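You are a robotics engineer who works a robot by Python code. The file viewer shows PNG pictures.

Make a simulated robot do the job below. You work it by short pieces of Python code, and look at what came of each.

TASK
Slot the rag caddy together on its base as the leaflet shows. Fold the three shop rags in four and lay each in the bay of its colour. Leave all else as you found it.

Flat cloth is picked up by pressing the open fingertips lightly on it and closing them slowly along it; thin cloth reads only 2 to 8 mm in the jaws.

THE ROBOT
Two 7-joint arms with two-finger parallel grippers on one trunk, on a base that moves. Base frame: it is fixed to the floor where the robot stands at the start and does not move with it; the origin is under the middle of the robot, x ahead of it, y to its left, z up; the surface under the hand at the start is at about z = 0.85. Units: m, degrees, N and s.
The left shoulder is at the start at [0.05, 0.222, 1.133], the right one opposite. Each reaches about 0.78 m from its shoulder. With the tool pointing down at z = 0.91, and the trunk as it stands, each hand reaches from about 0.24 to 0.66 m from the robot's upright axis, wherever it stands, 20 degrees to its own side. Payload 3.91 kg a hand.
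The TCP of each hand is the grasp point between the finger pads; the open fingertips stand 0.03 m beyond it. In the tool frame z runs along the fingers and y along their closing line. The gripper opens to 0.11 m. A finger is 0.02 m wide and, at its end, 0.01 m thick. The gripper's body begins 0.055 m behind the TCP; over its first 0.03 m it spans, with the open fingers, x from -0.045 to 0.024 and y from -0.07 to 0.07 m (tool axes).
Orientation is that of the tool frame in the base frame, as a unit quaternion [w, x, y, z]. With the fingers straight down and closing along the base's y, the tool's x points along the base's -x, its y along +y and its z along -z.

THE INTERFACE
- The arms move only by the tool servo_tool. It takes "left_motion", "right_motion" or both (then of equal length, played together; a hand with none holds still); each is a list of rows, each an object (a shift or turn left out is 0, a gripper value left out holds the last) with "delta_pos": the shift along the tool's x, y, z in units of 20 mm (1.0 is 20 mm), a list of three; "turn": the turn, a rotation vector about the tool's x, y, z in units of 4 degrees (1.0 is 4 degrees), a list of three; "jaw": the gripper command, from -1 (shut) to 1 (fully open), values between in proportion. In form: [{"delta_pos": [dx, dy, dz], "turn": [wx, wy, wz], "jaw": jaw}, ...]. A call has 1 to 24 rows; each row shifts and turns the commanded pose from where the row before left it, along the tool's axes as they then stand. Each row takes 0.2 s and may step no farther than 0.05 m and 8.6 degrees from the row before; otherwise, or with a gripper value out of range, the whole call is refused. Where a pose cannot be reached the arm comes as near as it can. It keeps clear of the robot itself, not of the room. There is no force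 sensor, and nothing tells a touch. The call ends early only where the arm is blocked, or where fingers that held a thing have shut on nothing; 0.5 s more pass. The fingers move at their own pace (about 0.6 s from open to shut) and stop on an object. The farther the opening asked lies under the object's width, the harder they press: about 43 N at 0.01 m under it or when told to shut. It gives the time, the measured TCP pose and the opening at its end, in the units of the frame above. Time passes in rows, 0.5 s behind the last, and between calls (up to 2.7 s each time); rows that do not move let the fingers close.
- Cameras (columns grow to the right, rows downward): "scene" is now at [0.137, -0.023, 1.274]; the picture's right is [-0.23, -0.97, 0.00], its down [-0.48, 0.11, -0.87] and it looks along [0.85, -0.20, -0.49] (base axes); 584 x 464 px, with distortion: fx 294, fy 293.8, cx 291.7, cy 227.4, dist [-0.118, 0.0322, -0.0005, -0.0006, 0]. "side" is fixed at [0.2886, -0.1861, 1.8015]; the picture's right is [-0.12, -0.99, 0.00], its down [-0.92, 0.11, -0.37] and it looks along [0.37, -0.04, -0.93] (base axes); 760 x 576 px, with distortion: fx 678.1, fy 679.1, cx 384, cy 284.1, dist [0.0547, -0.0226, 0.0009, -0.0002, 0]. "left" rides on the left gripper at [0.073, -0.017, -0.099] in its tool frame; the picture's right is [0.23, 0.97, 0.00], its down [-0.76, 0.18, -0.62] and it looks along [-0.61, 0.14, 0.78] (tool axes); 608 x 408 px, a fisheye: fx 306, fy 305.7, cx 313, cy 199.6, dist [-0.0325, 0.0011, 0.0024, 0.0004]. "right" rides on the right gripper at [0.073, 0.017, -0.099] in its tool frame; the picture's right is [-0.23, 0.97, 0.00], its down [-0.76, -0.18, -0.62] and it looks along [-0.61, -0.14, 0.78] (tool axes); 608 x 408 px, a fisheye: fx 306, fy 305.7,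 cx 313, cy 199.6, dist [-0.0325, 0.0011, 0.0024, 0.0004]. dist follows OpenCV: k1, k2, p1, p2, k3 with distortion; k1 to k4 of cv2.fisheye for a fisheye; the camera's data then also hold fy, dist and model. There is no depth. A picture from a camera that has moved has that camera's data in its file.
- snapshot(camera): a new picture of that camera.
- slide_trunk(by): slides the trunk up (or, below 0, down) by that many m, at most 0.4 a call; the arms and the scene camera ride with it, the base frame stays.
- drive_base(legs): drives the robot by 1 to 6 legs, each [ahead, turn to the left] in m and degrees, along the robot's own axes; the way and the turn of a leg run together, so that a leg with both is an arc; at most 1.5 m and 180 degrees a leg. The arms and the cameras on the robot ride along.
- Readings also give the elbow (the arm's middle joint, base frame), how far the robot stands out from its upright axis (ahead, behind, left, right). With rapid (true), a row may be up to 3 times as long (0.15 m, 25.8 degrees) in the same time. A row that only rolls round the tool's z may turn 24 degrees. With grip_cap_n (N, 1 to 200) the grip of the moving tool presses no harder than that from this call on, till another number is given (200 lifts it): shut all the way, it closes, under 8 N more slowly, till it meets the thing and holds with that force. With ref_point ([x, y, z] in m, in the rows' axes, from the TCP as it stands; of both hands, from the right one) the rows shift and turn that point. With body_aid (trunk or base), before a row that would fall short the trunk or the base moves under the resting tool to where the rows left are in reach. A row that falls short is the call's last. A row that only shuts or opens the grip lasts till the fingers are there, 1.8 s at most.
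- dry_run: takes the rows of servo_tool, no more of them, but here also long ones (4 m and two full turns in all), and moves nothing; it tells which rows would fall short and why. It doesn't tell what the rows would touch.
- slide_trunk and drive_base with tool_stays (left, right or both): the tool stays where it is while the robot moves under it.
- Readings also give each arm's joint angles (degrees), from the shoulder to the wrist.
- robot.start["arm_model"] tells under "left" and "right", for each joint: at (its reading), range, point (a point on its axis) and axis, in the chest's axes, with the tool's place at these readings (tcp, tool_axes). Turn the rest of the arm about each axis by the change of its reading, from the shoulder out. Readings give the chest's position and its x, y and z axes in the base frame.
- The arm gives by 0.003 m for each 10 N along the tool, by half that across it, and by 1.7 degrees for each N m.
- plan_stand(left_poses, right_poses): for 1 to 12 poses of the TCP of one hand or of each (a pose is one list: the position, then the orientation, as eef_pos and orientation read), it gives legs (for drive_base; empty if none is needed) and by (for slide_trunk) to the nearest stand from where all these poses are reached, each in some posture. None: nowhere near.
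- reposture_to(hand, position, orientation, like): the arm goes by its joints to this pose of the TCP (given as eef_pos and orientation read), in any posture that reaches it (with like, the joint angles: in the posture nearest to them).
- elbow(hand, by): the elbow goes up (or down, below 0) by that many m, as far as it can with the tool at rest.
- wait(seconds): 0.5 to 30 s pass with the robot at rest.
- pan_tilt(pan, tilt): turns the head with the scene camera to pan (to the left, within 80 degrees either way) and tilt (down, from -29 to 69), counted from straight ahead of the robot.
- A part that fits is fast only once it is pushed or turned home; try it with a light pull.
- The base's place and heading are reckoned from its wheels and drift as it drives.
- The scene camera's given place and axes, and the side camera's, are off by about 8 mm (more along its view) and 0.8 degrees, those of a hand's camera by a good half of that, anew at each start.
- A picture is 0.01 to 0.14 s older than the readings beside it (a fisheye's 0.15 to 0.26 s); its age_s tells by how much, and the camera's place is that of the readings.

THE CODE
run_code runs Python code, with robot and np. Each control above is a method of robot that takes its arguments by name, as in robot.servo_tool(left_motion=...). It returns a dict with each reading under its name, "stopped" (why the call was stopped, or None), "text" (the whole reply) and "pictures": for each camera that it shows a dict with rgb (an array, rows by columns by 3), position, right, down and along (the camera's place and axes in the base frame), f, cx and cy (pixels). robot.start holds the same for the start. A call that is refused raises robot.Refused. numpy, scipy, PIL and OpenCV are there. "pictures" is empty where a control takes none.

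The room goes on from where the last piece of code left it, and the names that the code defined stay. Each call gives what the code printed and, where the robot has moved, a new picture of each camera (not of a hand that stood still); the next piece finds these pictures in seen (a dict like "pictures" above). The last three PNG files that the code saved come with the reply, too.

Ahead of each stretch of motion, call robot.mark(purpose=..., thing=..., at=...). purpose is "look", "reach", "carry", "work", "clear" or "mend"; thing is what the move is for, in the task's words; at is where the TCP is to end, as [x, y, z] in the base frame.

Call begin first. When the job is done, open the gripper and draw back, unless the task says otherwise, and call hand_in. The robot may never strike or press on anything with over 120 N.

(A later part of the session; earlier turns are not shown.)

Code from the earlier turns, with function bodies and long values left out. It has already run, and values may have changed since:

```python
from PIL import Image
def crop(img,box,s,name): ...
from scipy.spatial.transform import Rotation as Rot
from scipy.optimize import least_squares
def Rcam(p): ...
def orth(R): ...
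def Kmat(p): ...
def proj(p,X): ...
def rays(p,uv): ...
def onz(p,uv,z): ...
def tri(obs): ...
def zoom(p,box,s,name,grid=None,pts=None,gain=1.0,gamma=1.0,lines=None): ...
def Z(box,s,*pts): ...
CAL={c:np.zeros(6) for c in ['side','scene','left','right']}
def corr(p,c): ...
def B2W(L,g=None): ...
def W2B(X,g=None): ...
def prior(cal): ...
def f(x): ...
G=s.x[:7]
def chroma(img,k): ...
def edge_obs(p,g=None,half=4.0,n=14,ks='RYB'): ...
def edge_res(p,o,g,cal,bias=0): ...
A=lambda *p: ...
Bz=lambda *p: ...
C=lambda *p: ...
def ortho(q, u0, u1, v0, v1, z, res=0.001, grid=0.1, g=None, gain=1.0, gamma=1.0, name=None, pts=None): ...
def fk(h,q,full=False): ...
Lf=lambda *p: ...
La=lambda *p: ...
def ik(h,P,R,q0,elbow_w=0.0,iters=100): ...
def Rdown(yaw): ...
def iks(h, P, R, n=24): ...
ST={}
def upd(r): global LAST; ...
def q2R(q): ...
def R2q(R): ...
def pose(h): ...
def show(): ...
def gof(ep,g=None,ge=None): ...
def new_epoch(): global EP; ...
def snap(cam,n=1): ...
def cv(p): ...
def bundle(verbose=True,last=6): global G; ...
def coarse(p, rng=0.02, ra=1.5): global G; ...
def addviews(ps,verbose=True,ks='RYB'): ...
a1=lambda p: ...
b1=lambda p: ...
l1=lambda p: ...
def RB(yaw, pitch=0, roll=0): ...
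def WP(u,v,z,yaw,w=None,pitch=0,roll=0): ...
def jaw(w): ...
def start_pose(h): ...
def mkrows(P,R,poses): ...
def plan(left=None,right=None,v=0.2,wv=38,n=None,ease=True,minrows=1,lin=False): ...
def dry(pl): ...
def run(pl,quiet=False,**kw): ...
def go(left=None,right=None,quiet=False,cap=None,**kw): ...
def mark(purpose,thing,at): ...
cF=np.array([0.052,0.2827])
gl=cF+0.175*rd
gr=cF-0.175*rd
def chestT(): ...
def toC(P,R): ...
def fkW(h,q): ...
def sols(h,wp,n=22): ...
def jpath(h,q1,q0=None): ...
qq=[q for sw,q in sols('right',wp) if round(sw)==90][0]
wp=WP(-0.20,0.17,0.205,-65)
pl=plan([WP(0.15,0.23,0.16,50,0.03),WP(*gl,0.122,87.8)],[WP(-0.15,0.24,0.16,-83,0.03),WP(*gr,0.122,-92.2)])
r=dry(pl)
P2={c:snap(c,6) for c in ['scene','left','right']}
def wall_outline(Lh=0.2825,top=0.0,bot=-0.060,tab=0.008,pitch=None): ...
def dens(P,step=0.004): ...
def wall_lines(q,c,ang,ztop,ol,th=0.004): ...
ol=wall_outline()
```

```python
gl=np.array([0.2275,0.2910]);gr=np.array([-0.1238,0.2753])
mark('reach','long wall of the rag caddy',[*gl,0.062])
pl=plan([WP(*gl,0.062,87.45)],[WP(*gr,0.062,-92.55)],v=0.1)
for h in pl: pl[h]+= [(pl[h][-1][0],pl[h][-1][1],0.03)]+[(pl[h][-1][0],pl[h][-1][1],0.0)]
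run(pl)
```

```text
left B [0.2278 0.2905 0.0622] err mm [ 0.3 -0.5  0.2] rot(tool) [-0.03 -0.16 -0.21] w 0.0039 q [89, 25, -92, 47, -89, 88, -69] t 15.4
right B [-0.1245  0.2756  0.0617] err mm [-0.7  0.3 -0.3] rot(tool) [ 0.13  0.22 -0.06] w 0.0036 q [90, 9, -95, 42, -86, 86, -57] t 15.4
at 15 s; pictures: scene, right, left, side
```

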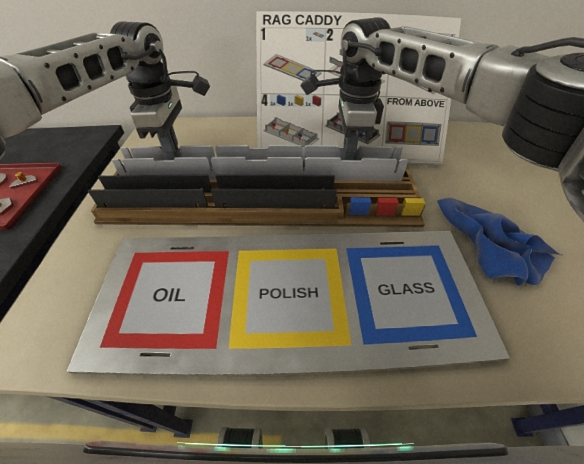

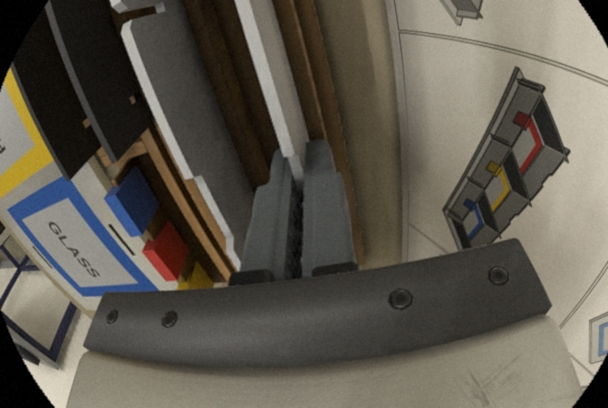

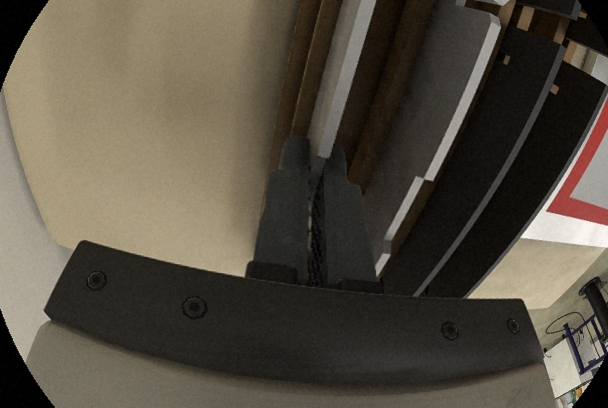

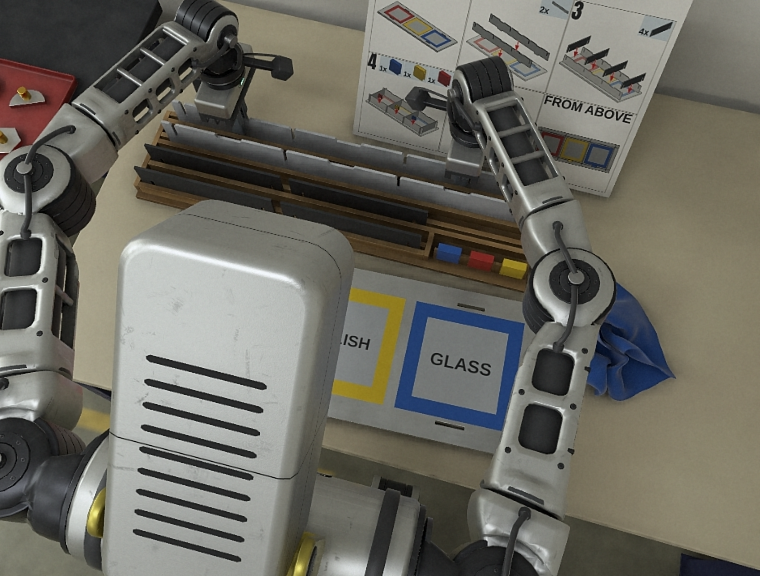

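```python
def rigid_ref():
    Pl,Rl=pose('left');Pr_,Rr=pose('right');a,b=W2B(Pl)[0],W2B(Pr_)[0];d=a-b
    return (a+b)/2,np.degrees(np.arctan2(d[1],d[0])),np.hypot(d[0],d[1])/2
def both(u,v,z,ang,hs,w=None,dzl=0):
    d=np.array([np.cos(np.radians(ang)),np.sin(np.radians(ang))])*hs
    return WP(u+d[0],v+d[1],z+dzl,90-ang,w),WP(u-d[0],v-d[1],z-dzl,-90-ang,w)
c0,an,hs=rigid_ref();print(c0,an,hs)
W=[both(c0[0],c0[1],0.125,an,hs),both(c0[0]-0.001,c0[1]-0.012,0.152,an,hs),both(0.02,0.17,0.152,1,hs),both(0.002,0.105,0.125,0.1,hs),both(0,0.0877,0.078,0,hs)]
pl=plan([w[0] for w in W],[w[1] for w in W],v=[0.1,0.12,0.16,0.14,0.09])
r=dry(pl)
mark('carry','long wall of the rag caddy',[0.176,0.0877,0.078])
if 'short' not in r['text']: run(pl)
```

```text
[0.05164217 0.28303175 0.06191712] 2.4221847407337878 0.17628091927375464
15 rows; every row is in reach
left B [0.1763 0.0883 0.0779] err mm [ 0.   0.6 -0.1] rot(tool) [ 0.07 -0.09  0.02] w 0.0039 q [92, 50, -93, 114, -89, 88, -24] t 18.9
right B [-0.1763  0.0881  0.0782] err mm [0.  0.4 0.2] rot(tool) [-0.12 -0.23  0.11] w 0.0039 q [95, 45, -96, 110, -88, 86, -27] t 18.9
at 19 s; pictures: scene, right, left, side
```

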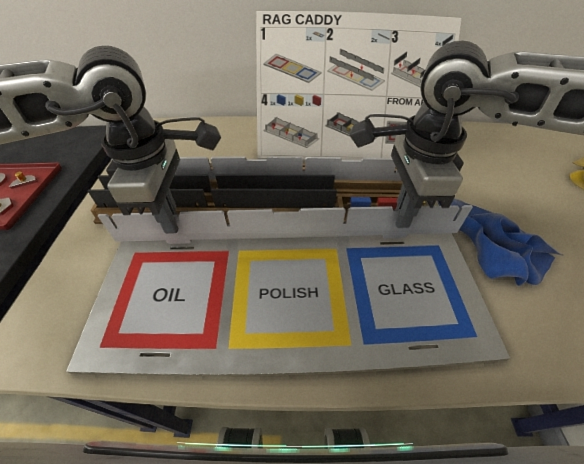

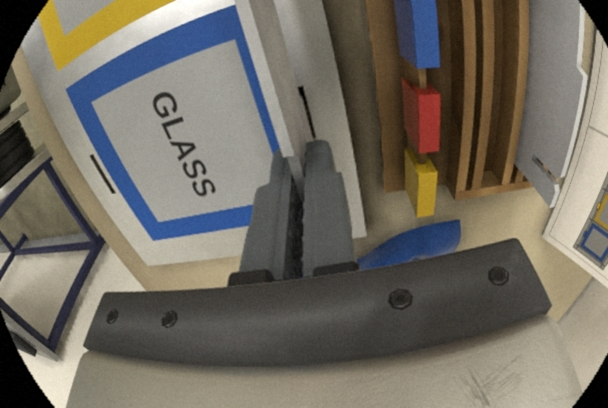

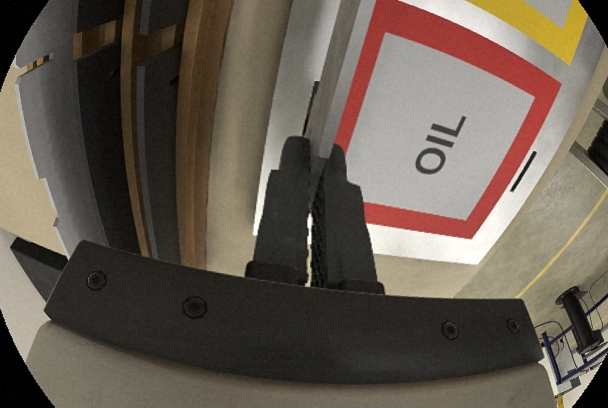

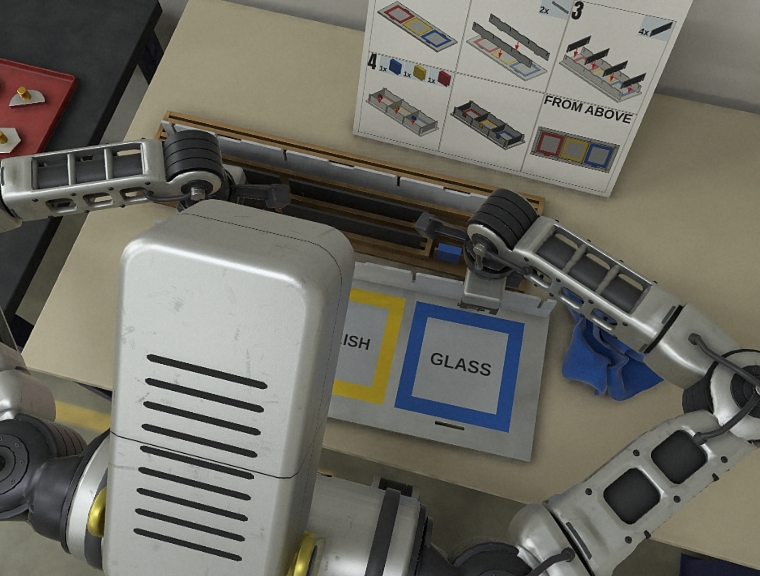

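```python
P3={c:snap(c,8) for c in ['scene','left','right']}
addviews([P3['left'],P3['right']])
show()
def slot_lines(q,u,v,L=0.041,w=0.005):
    return [proj(q,B2W(dens(np.array([(u-L/2,v-w/2,0),(u+L/2,v-w/2,0),(u+L/2,v+w/2,0),(u-L/2,v+w/2,0),(u-L/2,v-w/2,0)]))))]
ims=[]
for h,u in(('left',G[4]),('right',-G[4])):
    q=cv(P3[h]);ims.append(np.hstack([zoom(P3[h],(270,50,350,160),8,None,grid=10,gamma=0.8),zoom(P3[h],(270,50,350,160),8,None,gamma=0.8,lines=slot_lines(q,u,0.0877))]))
Image.fromarray(ims[0]).save('a.png');Image.fromarray(ims[1]).save('b.png')
Image.fromarray(np.vstack([zoom(P3['scene'],(90,195,240,258),9,None,grid=10,gamma=0.8),zoom(P3['scene'],(330,195,480,258),9,None,grid=10,gamma=0.8)])).save('c.png')
```

```text
side [-0.37  0.3   0.14] [ 0.  -1.9  1.6] sd [0.13 0.08 0.07] [1.5 2.2 1.7] bias 0.01
scene [-0.3  -0.28 -0.07] [  0.6  13.2 -12.1] sd [0.09 0.08 0.07] [0.7 1.2 1.2] bias -0.04
left [-0.74 -0.53  0.45] [ 2.5 -1.5  5.7] sd [0.06 0.06 0.07] [0.4 1.1 1.3] bias -0.02
right [-0.33  0.48 -0.26] [ 2.6 -1.8  0.8] sd [0.06 0.06 0.06] [0.4 1.1 1.3] bias -0.12
G [ 0.57909 -0.16149  0.8626  -0.33651  0.17596  0.07989  0.0595 ] -19.28 sd mm z,pitch [1.66 0.21] xy yaw [0.42 0.41 1.21]
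left 1 103 0.06 [-0.11 -0.01 -0.05] [0.3 0.2 0.1]
right 1 106 0.08 [0.03 0.02 0.02] [-0.2  0.  -0.4]
t 18.9 stopped None base [0.2772, -0.0486, -21.3] chest [0.2786, -0.0523, 1.1329]
  left B [0.1764 0.0881 0.0779] z 0.9405 ypr [ 9.e+01 -7.e-02 -9.e-02] w 0.0039 q [92.1, 49.7, -93.0, 113.8, -89.4, 88.3, -24.0] elb [ 0.43 -0.05  0.28]
  right B [-0.1762  0.0879  0.0782] z 0.9408 ypr [-9.01e+01 -2.50e-01  4.00e-02] w 0.0039 q [94.9, 44.8, -96.4, 110.3, -88.0, 86.2, -26.7] elb [-0.42 -0.06  0.29]
at 19 s; pictures: a.png, b.png, c.png
```

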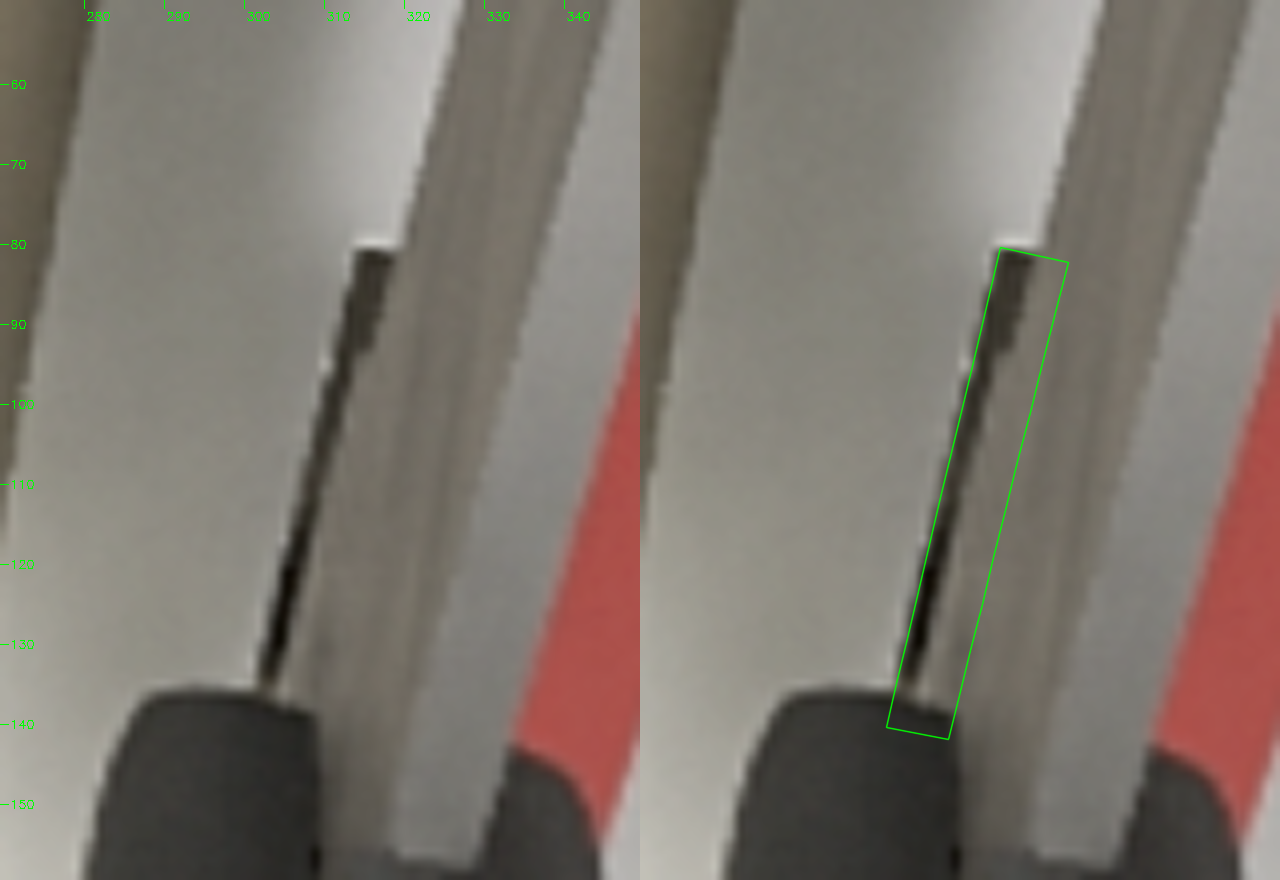

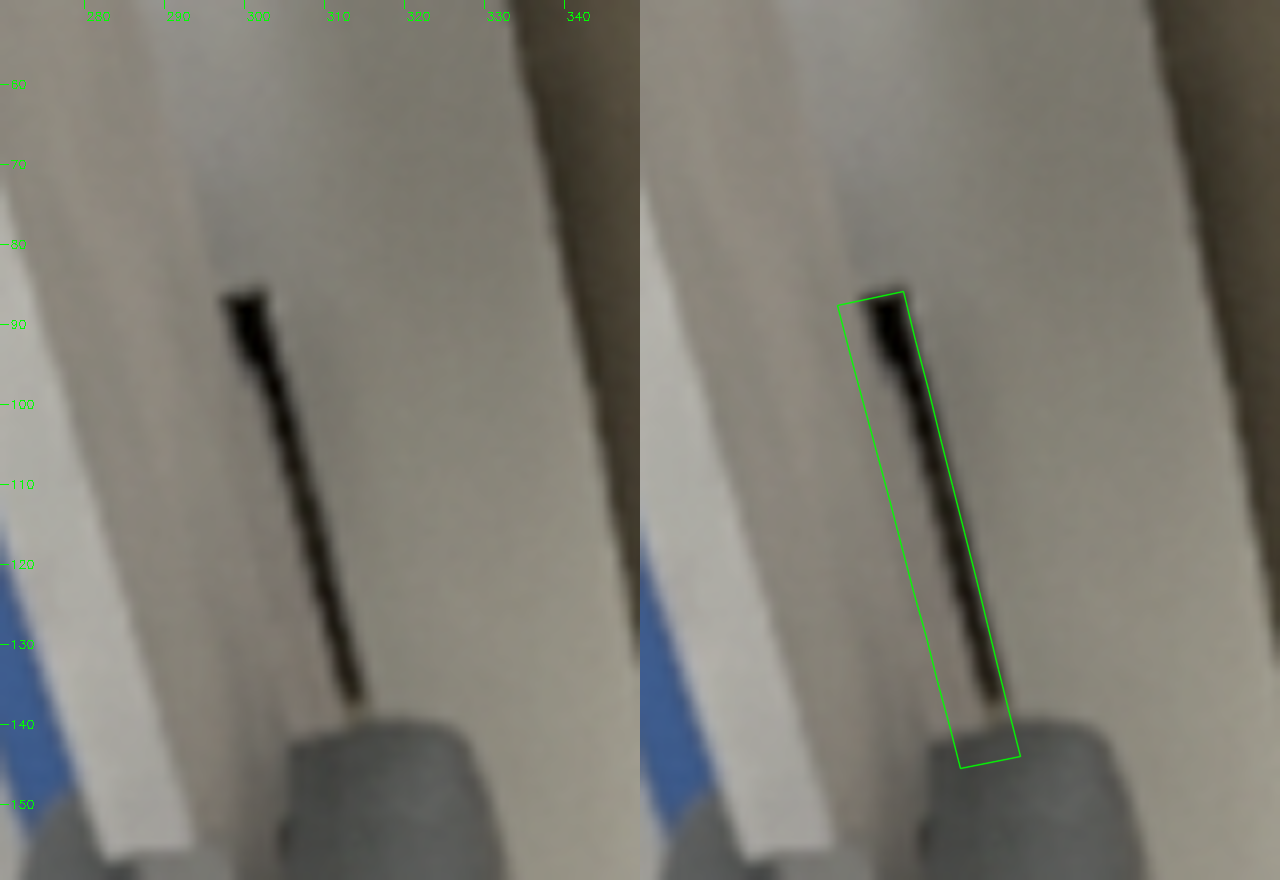

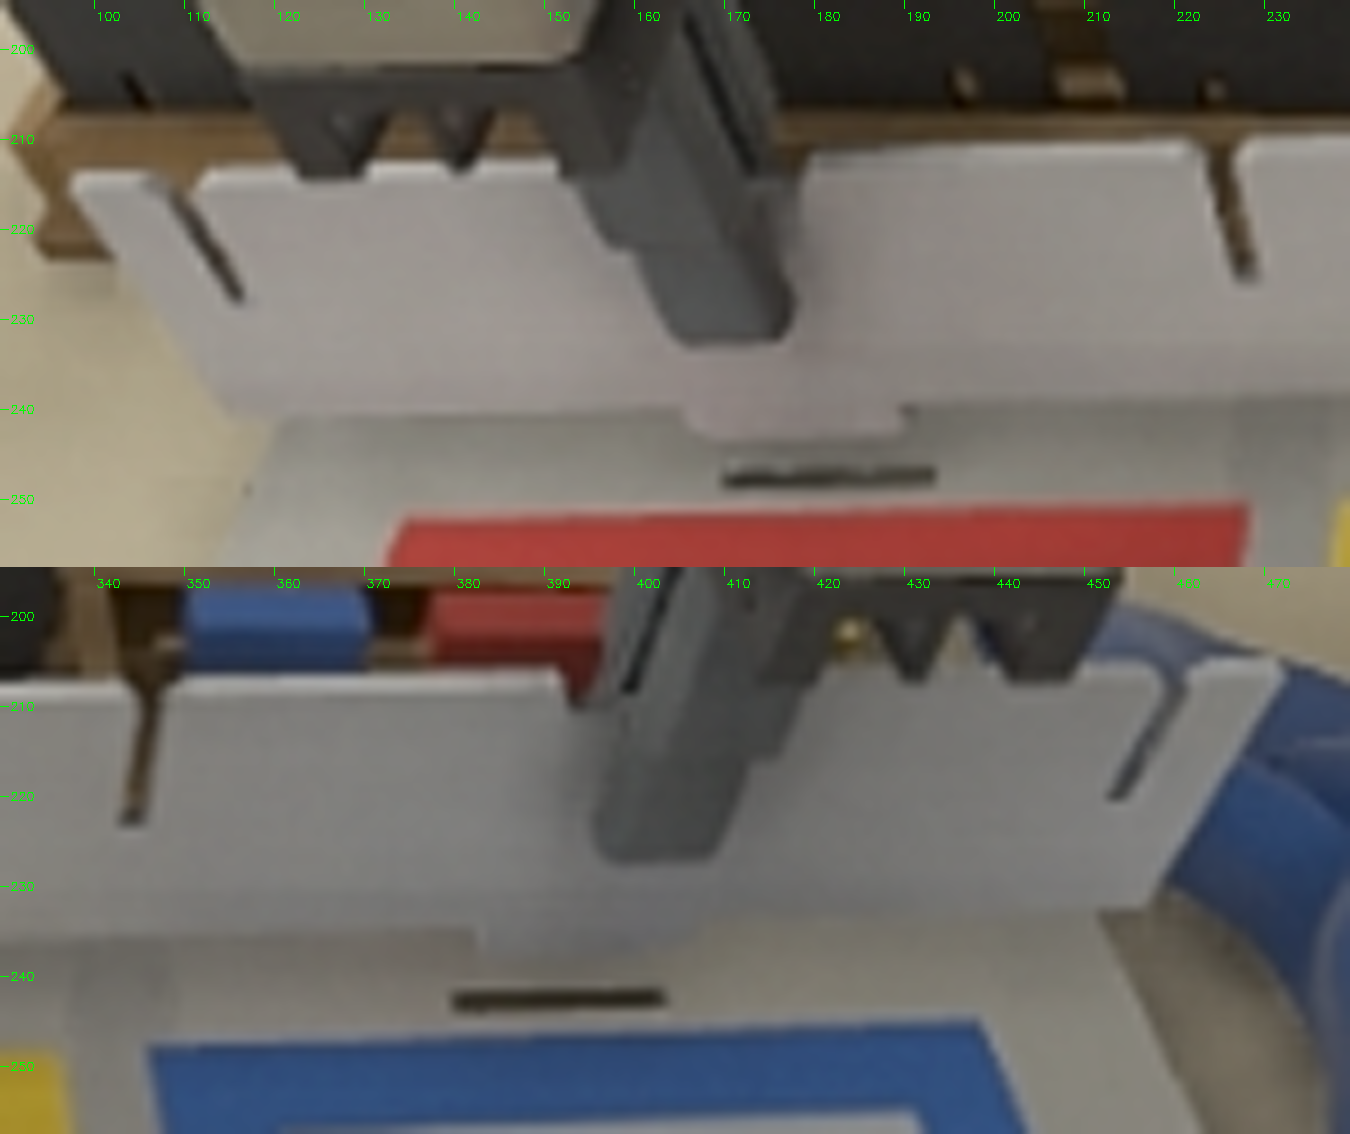

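```python
def onv(q,uv,v):
    o=W2B(q['position'])[0];d=W2B(q['position']+rays(q,uv))-o
    return o+d*((v-o[1])/d[:,1])[:,None]
def onu(q,uv,u):
    o=W2B(q['position'])[0];d=W2B(q['position']+rays(q,uv))-o
    return o+d*((u-o[0])/d[:,0])[:,None]
def onzb(q,uv,z): return W2B(onz(q,uv,G[2]+z))
addviews([P3['scene']],False)
q=cv(P3['scene'])
for n,uv in [('top L',(75,192)),('bot L',(226,418)),('slot bot',(240,304)),('slot2 bot',(1249,282)),('tab L top',(677,409)),('tab R top',(902,406)),('tab bottom',(800,440))]:
    print(n,onv(q,Z((90,195),9,uv),0.086).round(4))
for n,uv in [('top R',(1287,676)),('bot R',(1146,908)),('slot bot',(1115,801)),('slot2 bot',(132,826)),('tab L top',(478,930)),('tab R top',(707,922)),('tab bottom',(580,958))]:
    print(n,onv(q,Z((330,195),9,(uv[0],uv[1]-567)),0.086).round(4))
print('slots',onzb(q,Z((90,195),9,(723,480),(936,476))+Z((330,195),9,(452,1001-567),(666,997-567)),0).round(4))
ql,qr=cv(P3['left']),cv(P3['right'])
print('L slot edge',onzb(ql,Z((270,50),8,(357,248),(314,424),(257,680)),0).round(4))
print('L tab edge',onzb(ql,Z((270,50),8,(358,355),(335,450),(280,680)),0.009).round(4))
print('L wall bottom',onzb(ql,Z((270,50),8,(460,10),(410,220)),0.019).round(4))
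print('L notch top face',onzb(ql,Z((270,50),8,(606,10),(500,440),(395,840),(575,440),(477,850)),0.077).round(4))
print('R slot edge',onzb(qr,Z((270,50),8,(262,290),(306,470),(364,700)),0).round(4))
print('R tab edge',onzb(qr,Z((270,50),8,(258,385),(282,470),(340,700)),0.009).round(4))
print('R notch top face',onzb(qr,Z((270,50),8,(0,200),(100,540),(193,840),(15,560),(103,850)),0.077).round(4))
print('near slots L',onzb(ql,[(532,152),(535,154),(511,190),(515,192)],0).round(4))
```

```text
G [ 0.57908 -0.16149  0.86243 -0.33653  0.17596  0.0799   0.0595 ] -19.281 sd mm z,pitch [1.62 0.2 ] xy yaw [0.41 0.4  1.18]
top L [[0.2813 0.086  0.082 ]]
bot L [[0.2823 0.086  0.0226]]
slot bot [[0.2653 0.086  0.0534]]
slot2 bot [[0.0882 0.086  0.0531]]
tab L top [[0.1967 0.086  0.0228]]
tab R top [[0.1556 0.086  0.0223]]
tab bottom [[0.1769 0.086  0.0133]]
top R [[-0.2812  0.086   0.0841]]
bot R [[-0.2815  0.086   0.0242]]
slot bot [[-0.2627  0.086   0.0538]]
slot2 bot [[-0.0873  0.086   0.0529]]
tab L top [[-0.154   0.086   0.0231]]
tab R top [[-0.1965  0.086   0.0237]]
tab bottom [[-0.1752  0.086   0.0144]]
slots [[ 0.1959  0.0875  0.    ]
 [ 0.1555  0.0876  0.    ]
 [-0.155   0.0882  0.    ]
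 [-0.1962  0.0877  0.    ]]
L slot edge [[0.1556 0.0904 0.    ]
 [0.1699 0.0905 0.    ]
 [0.1921 0.0902 0.    ]]
L tab edge [[0.1606 0.0892 0.009 ]
 [0.1681 0.0892 0.009 ]
 [0.1871 0.0892 0.009 ]]
L wall bottom [[0.1328 0.0891 0.019 ]
 [0.1472 0.0889 0.019 ]]
L notch top face [[0.1205 0.0887 0.077 ]
 [0.1393 0.0882 0.077 ]
 [0.1591 0.0879 0.077 ]
 [0.1386 0.0852 0.077 ]
 [0.1588 0.0842 0.077 ]]
R slot edge [[-0.1554  0.0902  0.    ]
 [-0.1705  0.09    0.    ]
 [-0.1911  0.09    0.    ]]
R tab edge [[-0.1597  0.0891  0.009 ]
 [-0.1666  0.0892  0.009 ]
 [-0.1862  0.0891  0.009 ]]
R notch top face [[-0.1255  0.0883  0.077 ]
 [-0.1417  0.0882  0.077 ]
 [-0.1576  0.0884  0.077 ]
 [-0.1418  0.0843  0.077 ]
 [-0.1571  0.0841  0.077 ]]
near slots L [[ 0.1571 -0.085   0.    ]
 [ 0.1576 -0.0895  0.    ]
 [ 0.1956 -0.087   0.    ]
 [ 0.1963 -0.093   0.    ]]
at 19 s; pictures: none, as the robot has not moved
```

```python
mark('work','long wall into the far slots of the base',[0.176,0.088,0.055])
cl,cr=W2B(pose('left')[0])[0],W2B(pose('right')[0])[0];print(cl,cr)
tl=cl[:2]+[-0.0002,0.0003];tr=cr[:2]+[-0.0002,0.0003]
go([WP(*tl,0.066,90),WP(*tl,0.0595,90)],[WP(*tr,0.066,-90),WP(*tr,0.0595,-90)],v=[0.03,0.015]);
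```

```text
[0.17638091 0.08812296 0.07807463] [-0.1761596   0.08792396  0.07837463]
left B [0.1761 0.0881 0.0596] err mm [-0.1 -0.3  0.1] rot(tool) [-0.12 -0.23  0.  ] w 0.0039 q [90, 49, -94, 114, -92, 86, -24] t 20.3
right B [-0.1765  0.0877  0.0593] err mm [-0.2 -0.5 -0.2] rot(tool) [ 0.07 -0.09  0.  ] w 0.0039 q [93, 45, -97, 110, -90, 84, -27] t 20.3
at 20 s; pictures: scene, right, left, side
```

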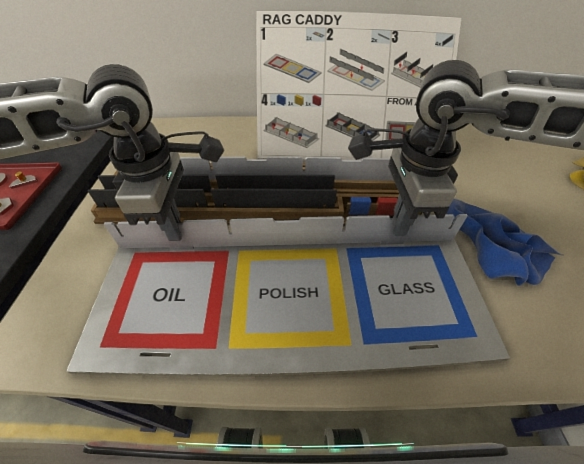

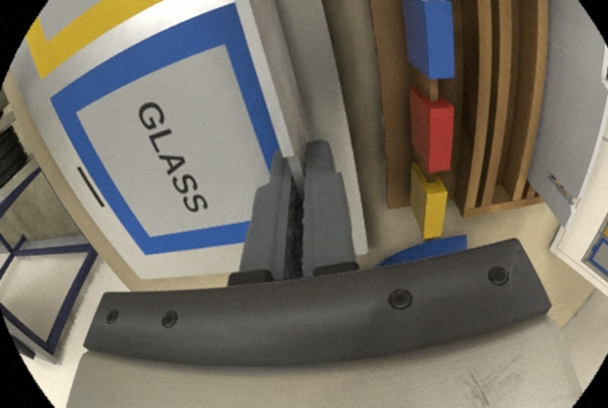

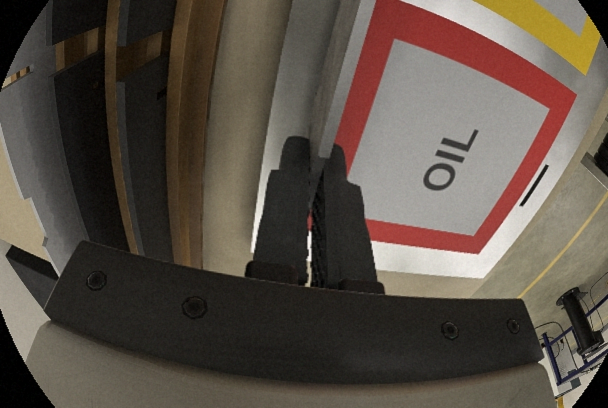

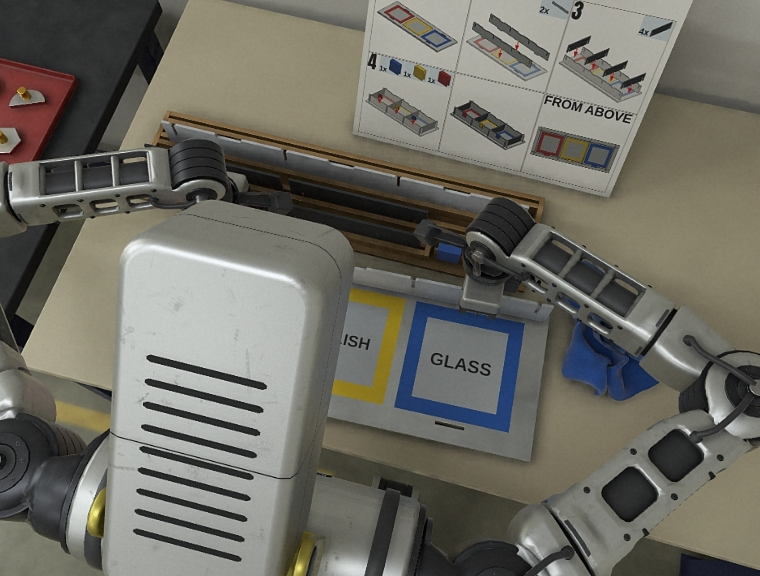

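```python
def campose(p,ks='RYB'):
    # the camera's own offset from its told pose, by the colour frames
    o=edge_obs(p,ks=ks)
    s=least_squares(lambda d:np.r_[edge_res(p,o,gof(p['ep']),CAL[p['cam']]+d)/0.2,d[:3]/0.01,d[3:]/0.005],np.zeros(6),x_scale=0.001,loss='soft_l1')
    q0=corr(p,CAL[p['cam']]);p['d']=s.x;q1=corr(p,CAL[p['cam']]+s.x)
    out=''
    if 'tool' in p:
        P=p['tool'][0];Pt=q1['position']+Rcam(q1).T@(Rcam(q0)@(P-q0['position']));out=('TCP true-told mm',((W2B(Pt)-W2B(P))[0]*1000).round(2));p['true']=W2B(Pt)[0]
    print(p['cam'],len(o),np.std(edge_res(p,o,gof(p['ep']),CAL[p['cam']]+s.x)).round(2),np.degrees(s.x[:3]).round(2),(s.x[3:]*1000).round(1),*out)
    return p
for h in('left','right'): campose(snap(h,3))
tl=W2B(pose('left')[0])[0][:2];tr=W2B(pose('right')[0])[0][:2]
go([WP(*tl,0.049,90)],[WP(*tr,0.049,-90)],v=0.012);
for h in('left','right'): campose(snap(h,3))
p=campose(snap('scene',6));q=cv(p);ol=wall_outline(Lh=0.2817,tab=0.0)
Image.fromarray(np.vstack([zoom(p,(90,205,240,262),9,None,grid=10,gamma=0.8,lines=wall_lines(q,[0,0.0878],0,0.060,ol)[:1]),zoom(p,(330,205,480,262),9,None,grid=10,gamma=0.8,lines=wall_lines(q,[0,0.0878],0,0.060,ol)[:1])])).save('c.png')
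```

```text
left 102 0.07 [-0.13 -0.1  -0.09] [-0.4  0.  -0.5] TCP true-told mm [0.08 0.65 0.6 ]
right 105 0.08 [0.13 0.11 0.09] [ 0.4  0.8 -0.4] TCP true-told mm [-0.28  0.63  0.61]
left B [0.176  0.0877 0.0554] err mm [-0.  -0.4  6.4] rot(tool) [ 0.13 -0.19  0.  ] w 0.0039 q [89, 49, -94, 113, -93, 86, -24] t 21.6
right B [-0.1765  0.0874  0.0547] err mm [-0.  -0.3  5.7] rot(tool) [-0.16  0.03  0.  ] w 0.0039 q [92, 45, -98, 110, -91, 84, -27] t 21.6
left 102 0.07 [-0.07  0.05  0.02] [-0.7 -0.8  0.9] TCP true-told mm [ 0.15  0.6  -1.1 ]
right 103 0.08 [0.02 0.03 0.02] [ 0.6 -0.1  0.2] TCP true-told mm [-0.19  0.7  -0.2 ]
scene 292 0.08 [ 0.01 -0.04 -0.02] [-0.  -0.2 -0.2]
at 22 s; pictures: scene, right, left, side, c.png
```

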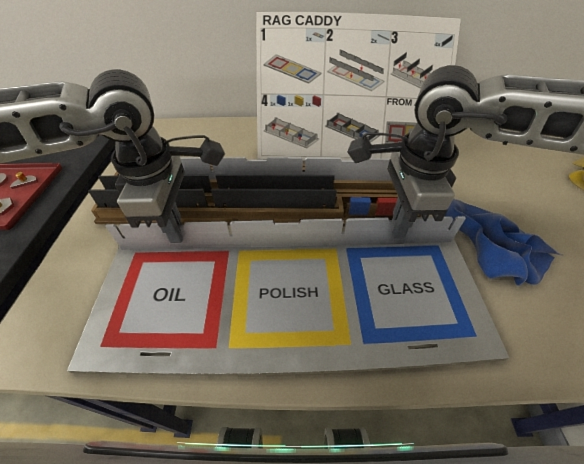

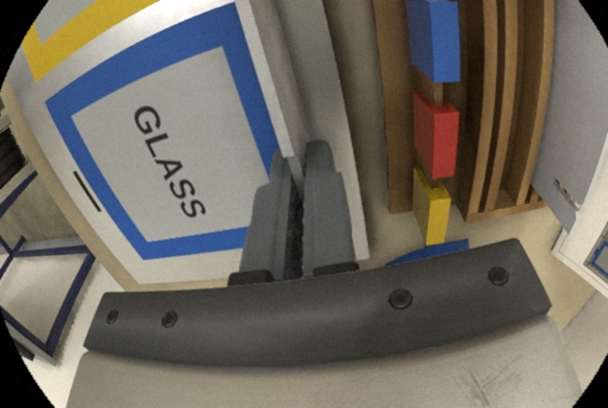

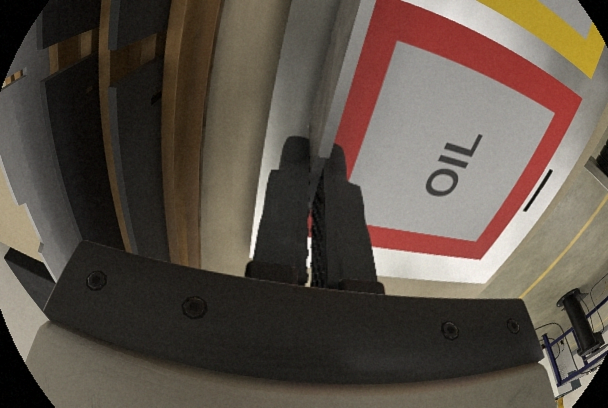

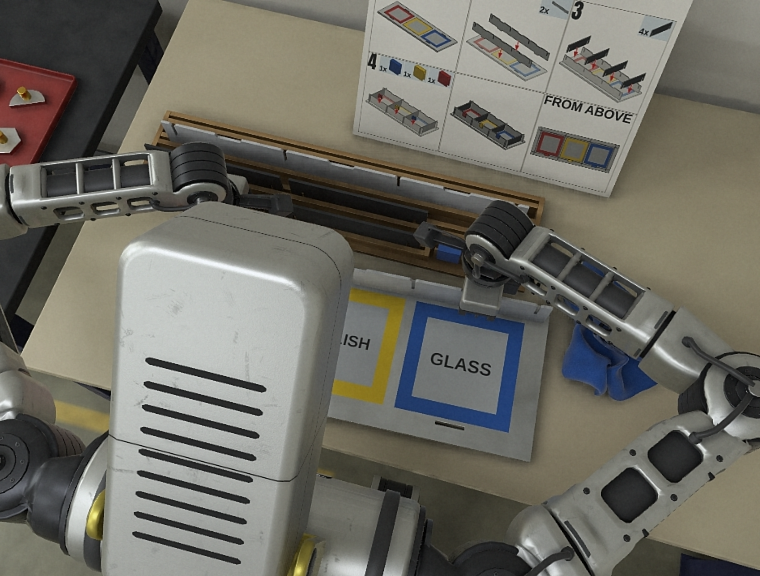

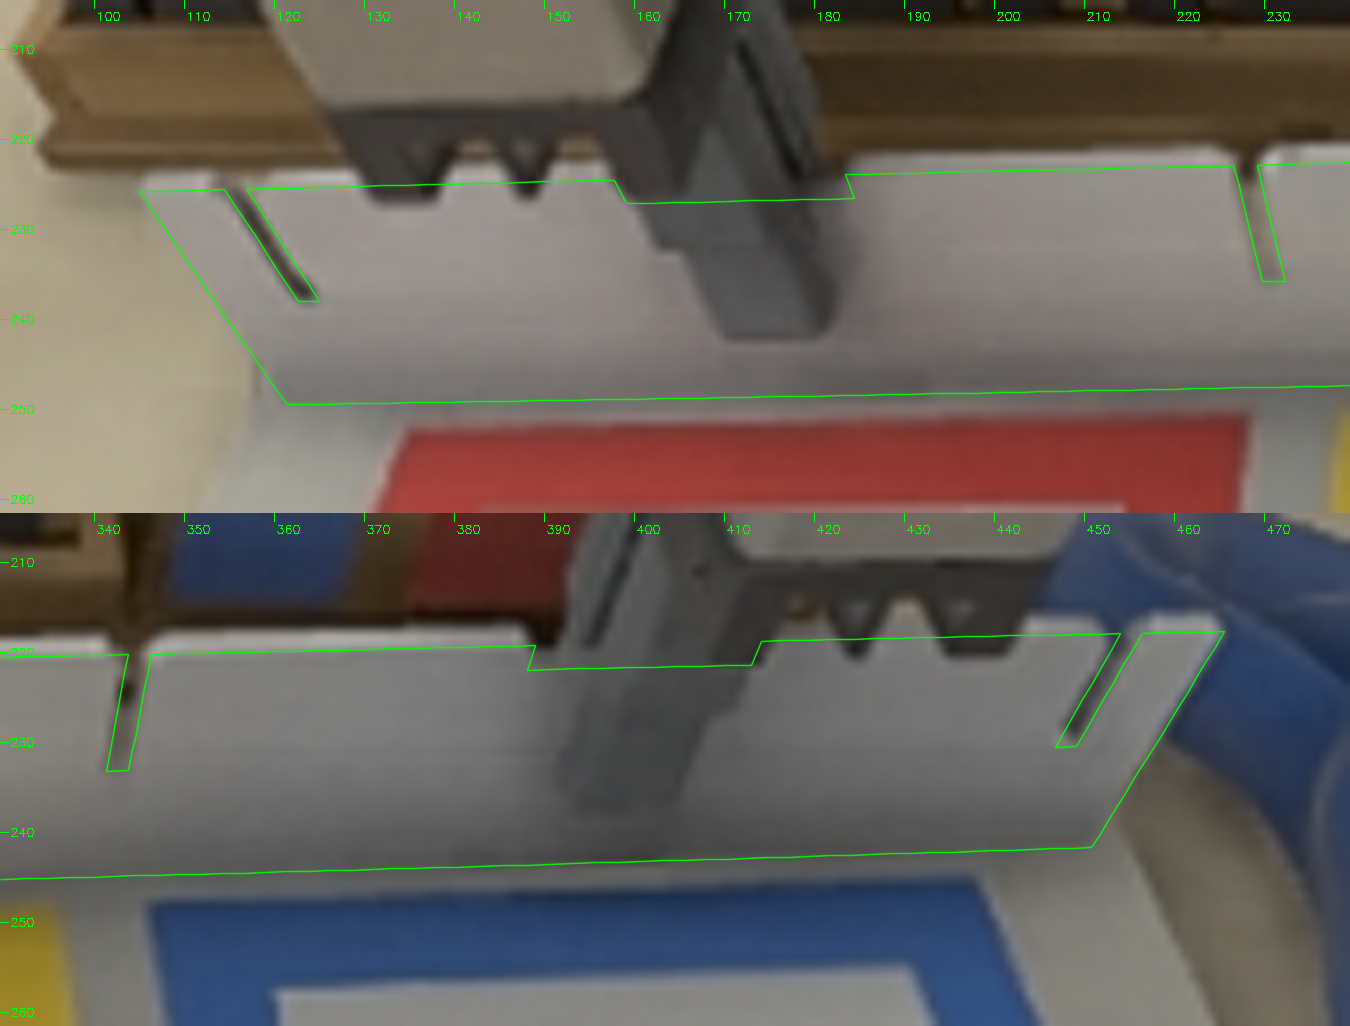

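```python
print(ST['chest position'],ST['chest axes'])
def dz(dl=None,dr=None,n=2,**kw):
    k={}
    if dl is not None:k['left_motion']=[{'delta_pos':[0,0,-dl/0.02/n]}]*n
    if dr is not None:k['right_motion']=[{'delta_pos':[0,0,-dr/0.02/n]}]*n
    r=upd(robot.servo_tool(**k,**kw))
    print([(h,W2B(pose(h)[0])[0].round(4).tolist(),ST[h+'_gripper_width']) for h in('left','right')],r['stopped'],ST['chest position'],ST['chest axes'][0])
    return r
dz(0.003,0.003)
for h in('left','right'): campose(snap(h,3))
```

```text
[0.2771, -0.0518, 1.1333] [[0.9321, -0.3623, 0.0015], [0.3623, 0.9321, 0.0002], [-0.0015, 0.0004, 1.0]]
[('left', [0.176, 0.0878, 0.0554], 0.0039), ('right', [-0.1766, 0.0876, 0.0547], 0.0039)] None [0.2777, -0.052, 1.1327] [0.9321, -0.3623, 0.0007]
left 102 0.08 [-0.04 -0.03 -0.05] [-0.6 -0.8  0.9] TCP true-told mm [ 0.13  0.61 -1.12]
right 103 0.08 [0.05 0.14 0.08] [0.4 0.  0.2] TCP true-told mm [-0.2   0.65 -0.24]
at 22 s; pictures: scene, side
```

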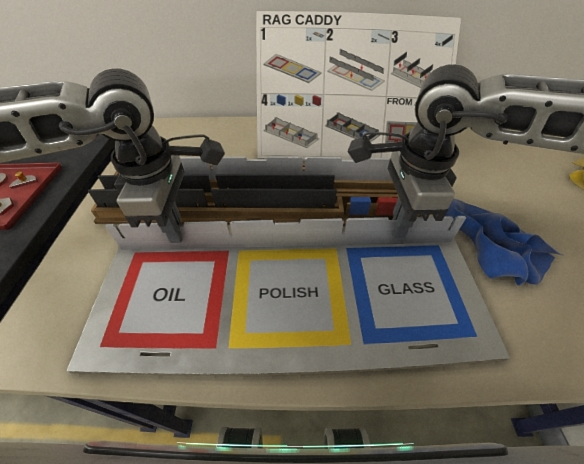

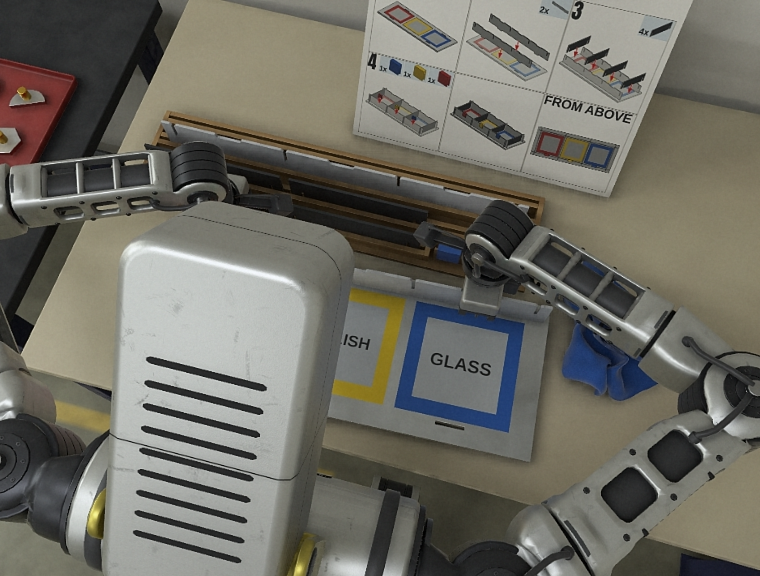

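```python
dz(0.0053,0.0049)
for h in('left','right'): campose(snap(h,3))
```

```text
[('left', [0.1761, 0.088, 0.0574], 0.0039), ('right', [-0.1764, 0.0877, 0.0573], 0.0039)] None [0.2784, -0.0522, 1.1328] [0.9321, -0.3623, -0.0001]
left 94 0.07 [-0.12  0.04  0.04] [-0.7 -1.6  1.5] TCP true-told mm [ 0.03  0.61 -2.07]
right 87 0.09 [ 0.1  -0.05 -0.06] [ 0.8 -0.9  1.8] TCP true-told mm [-0.4   0.62 -2.15]
at 23 s; pictures: scene, side
```

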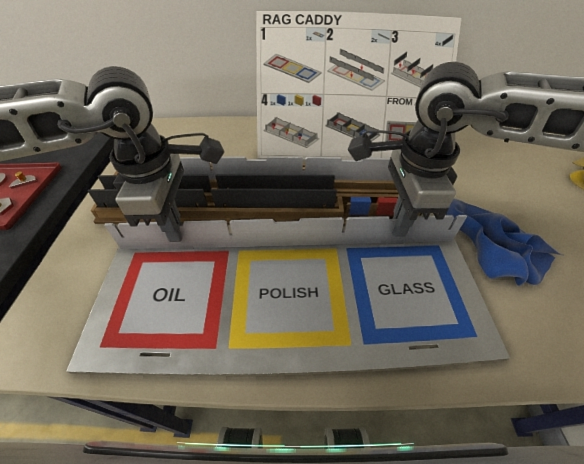

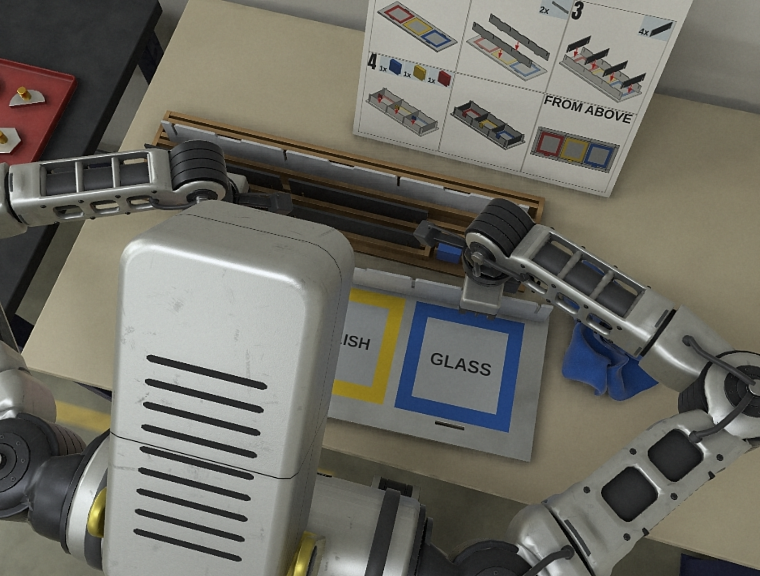

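```python
def platez(p,ks='RYB'):
    o=edge_obs(p,ks=ks);g0=gof(p['ep'])
    def f(x):
        g=g0.copy();g[2]+=x[0];return edge_res(p,o,g,CAL[p['cam']])
    s=least_squares(f,[0.],x_scale=0.001,loss='soft_l1',f_scale=0.2);print(p['cam'],'plate dz mm',(s.x*1000).round(2),len(o),np.std(s.fun).round(2),np.std(f([0])).round(2))
ps=snap('side',6);platez(ps,'YB')
p=snap('scene',6);platez(p);campose(p);q=cv(p)
Image.fromarray(np.vstack([zoom(p,(90,205,240,262),9,None,grid=10,gamma=0.8,lines=wall_lines(q,[0,0.0878],0,0.060,ol)[:1]),zoom(p,(330,205,480,262),9,None,grid=10,gamma=0.8,lines=wall_lines(q,[0,0.0878],0,0.060,ol)[:1])])).save('c.png')
Image.fromarray(np.vstack([zoom(p,(330,205,520,385),4,None,gamma=0.8),zoom(P3['scene'],(330,205,520,385),4,None,gamma=0.8)])).save('b.png')
```

```text
side plate dz mm [-0.15] 144 0.06 0.06
scene plate dz mm [-0.37] 292 0.18 0.21
scene 292 0.09 [ 0.01 -0.04 -0.02] [-0.  -0.2 -0.3]
at 23 s; pictures: c.png, b.png
```

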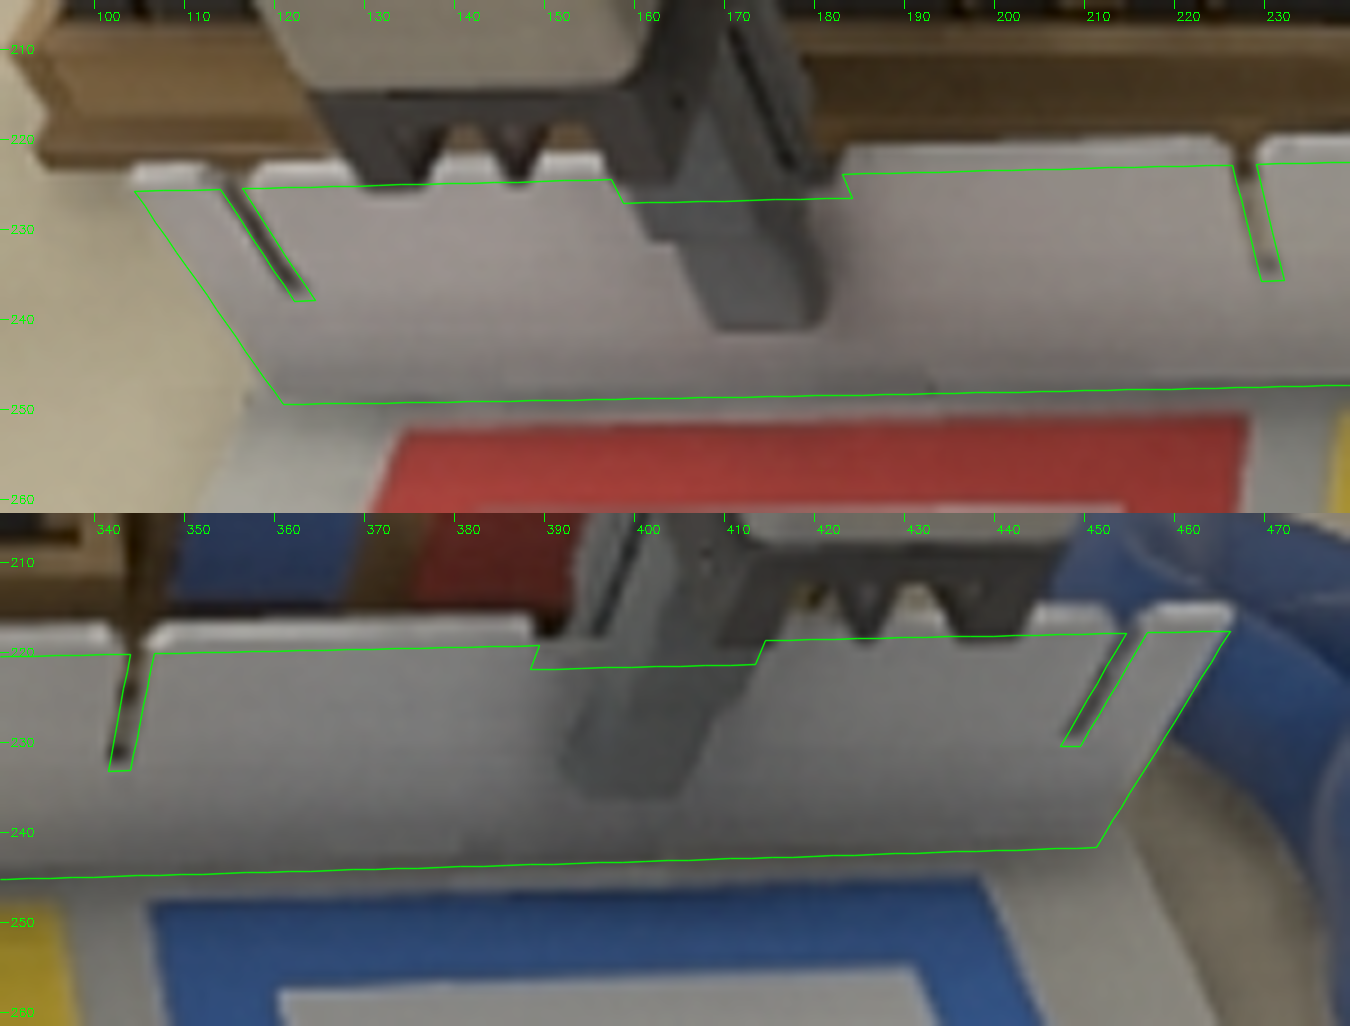

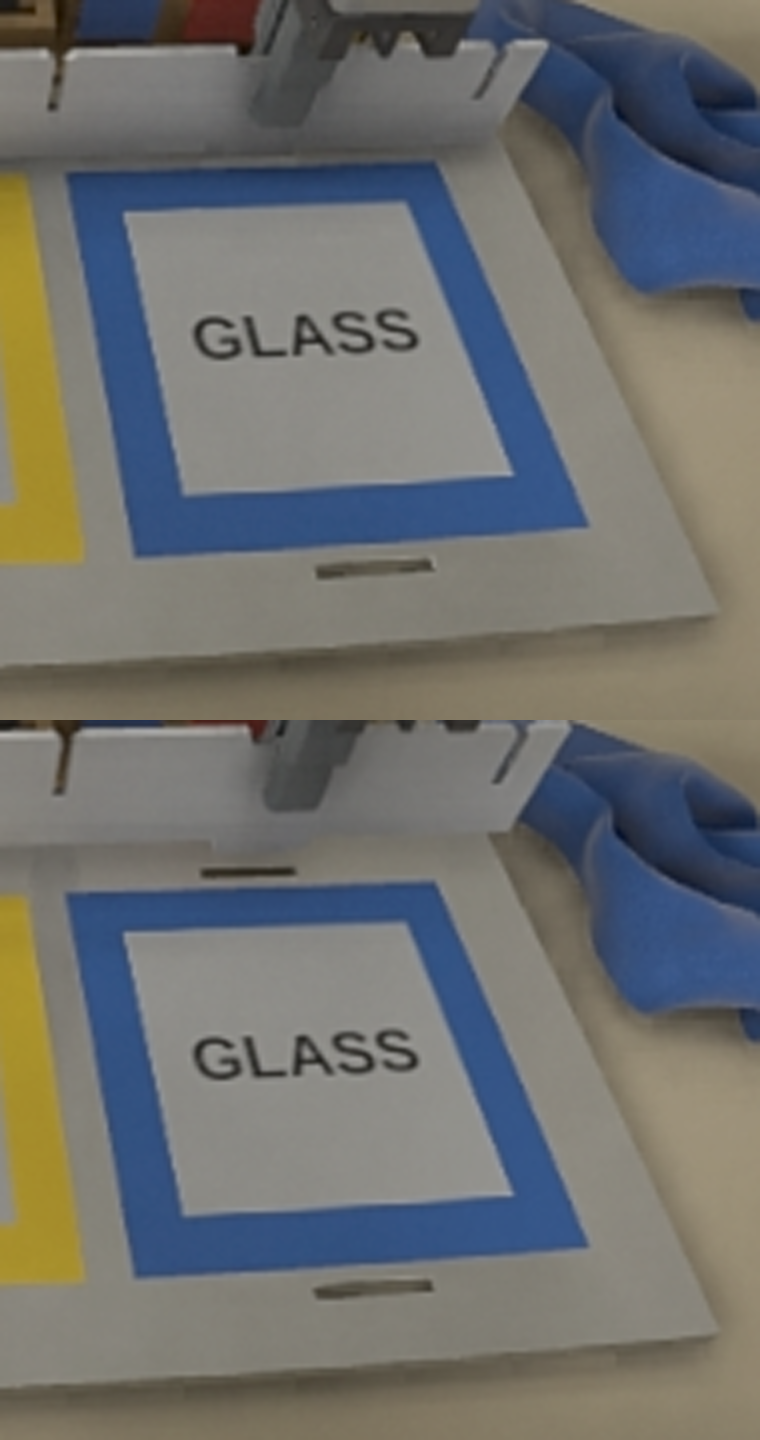

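```python
for h in('left','right'):
    p=campose(snap(h,3));print(p['true'],p['age_s'],W2B(p['position']))
r=robot.snapshot(camera='left');print(r['taken'])
```

```text
left 93 0.07 [-0.13  0.04  0.03] [-0.7 -1.6  1.5] TCP true-told mm [ 0.04  0.6  -2.05]
[0.17616648 0.0886033  0.05532365] 0.212 [[0.10190319 0.10538444 0.15577463]]
right 88 0.1 [ 0.11 -0.04 -0.05] [ 0.8 -0.9  1.8] TCP true-told mm [-0.39  0.62 -2.1 ]
[-0.17684105  0.08832297  0.05517288] 0.222 [[-0.10300841  0.10502817  0.15607463]]
at 23 s; pictures: none, as the robot has not moved
```

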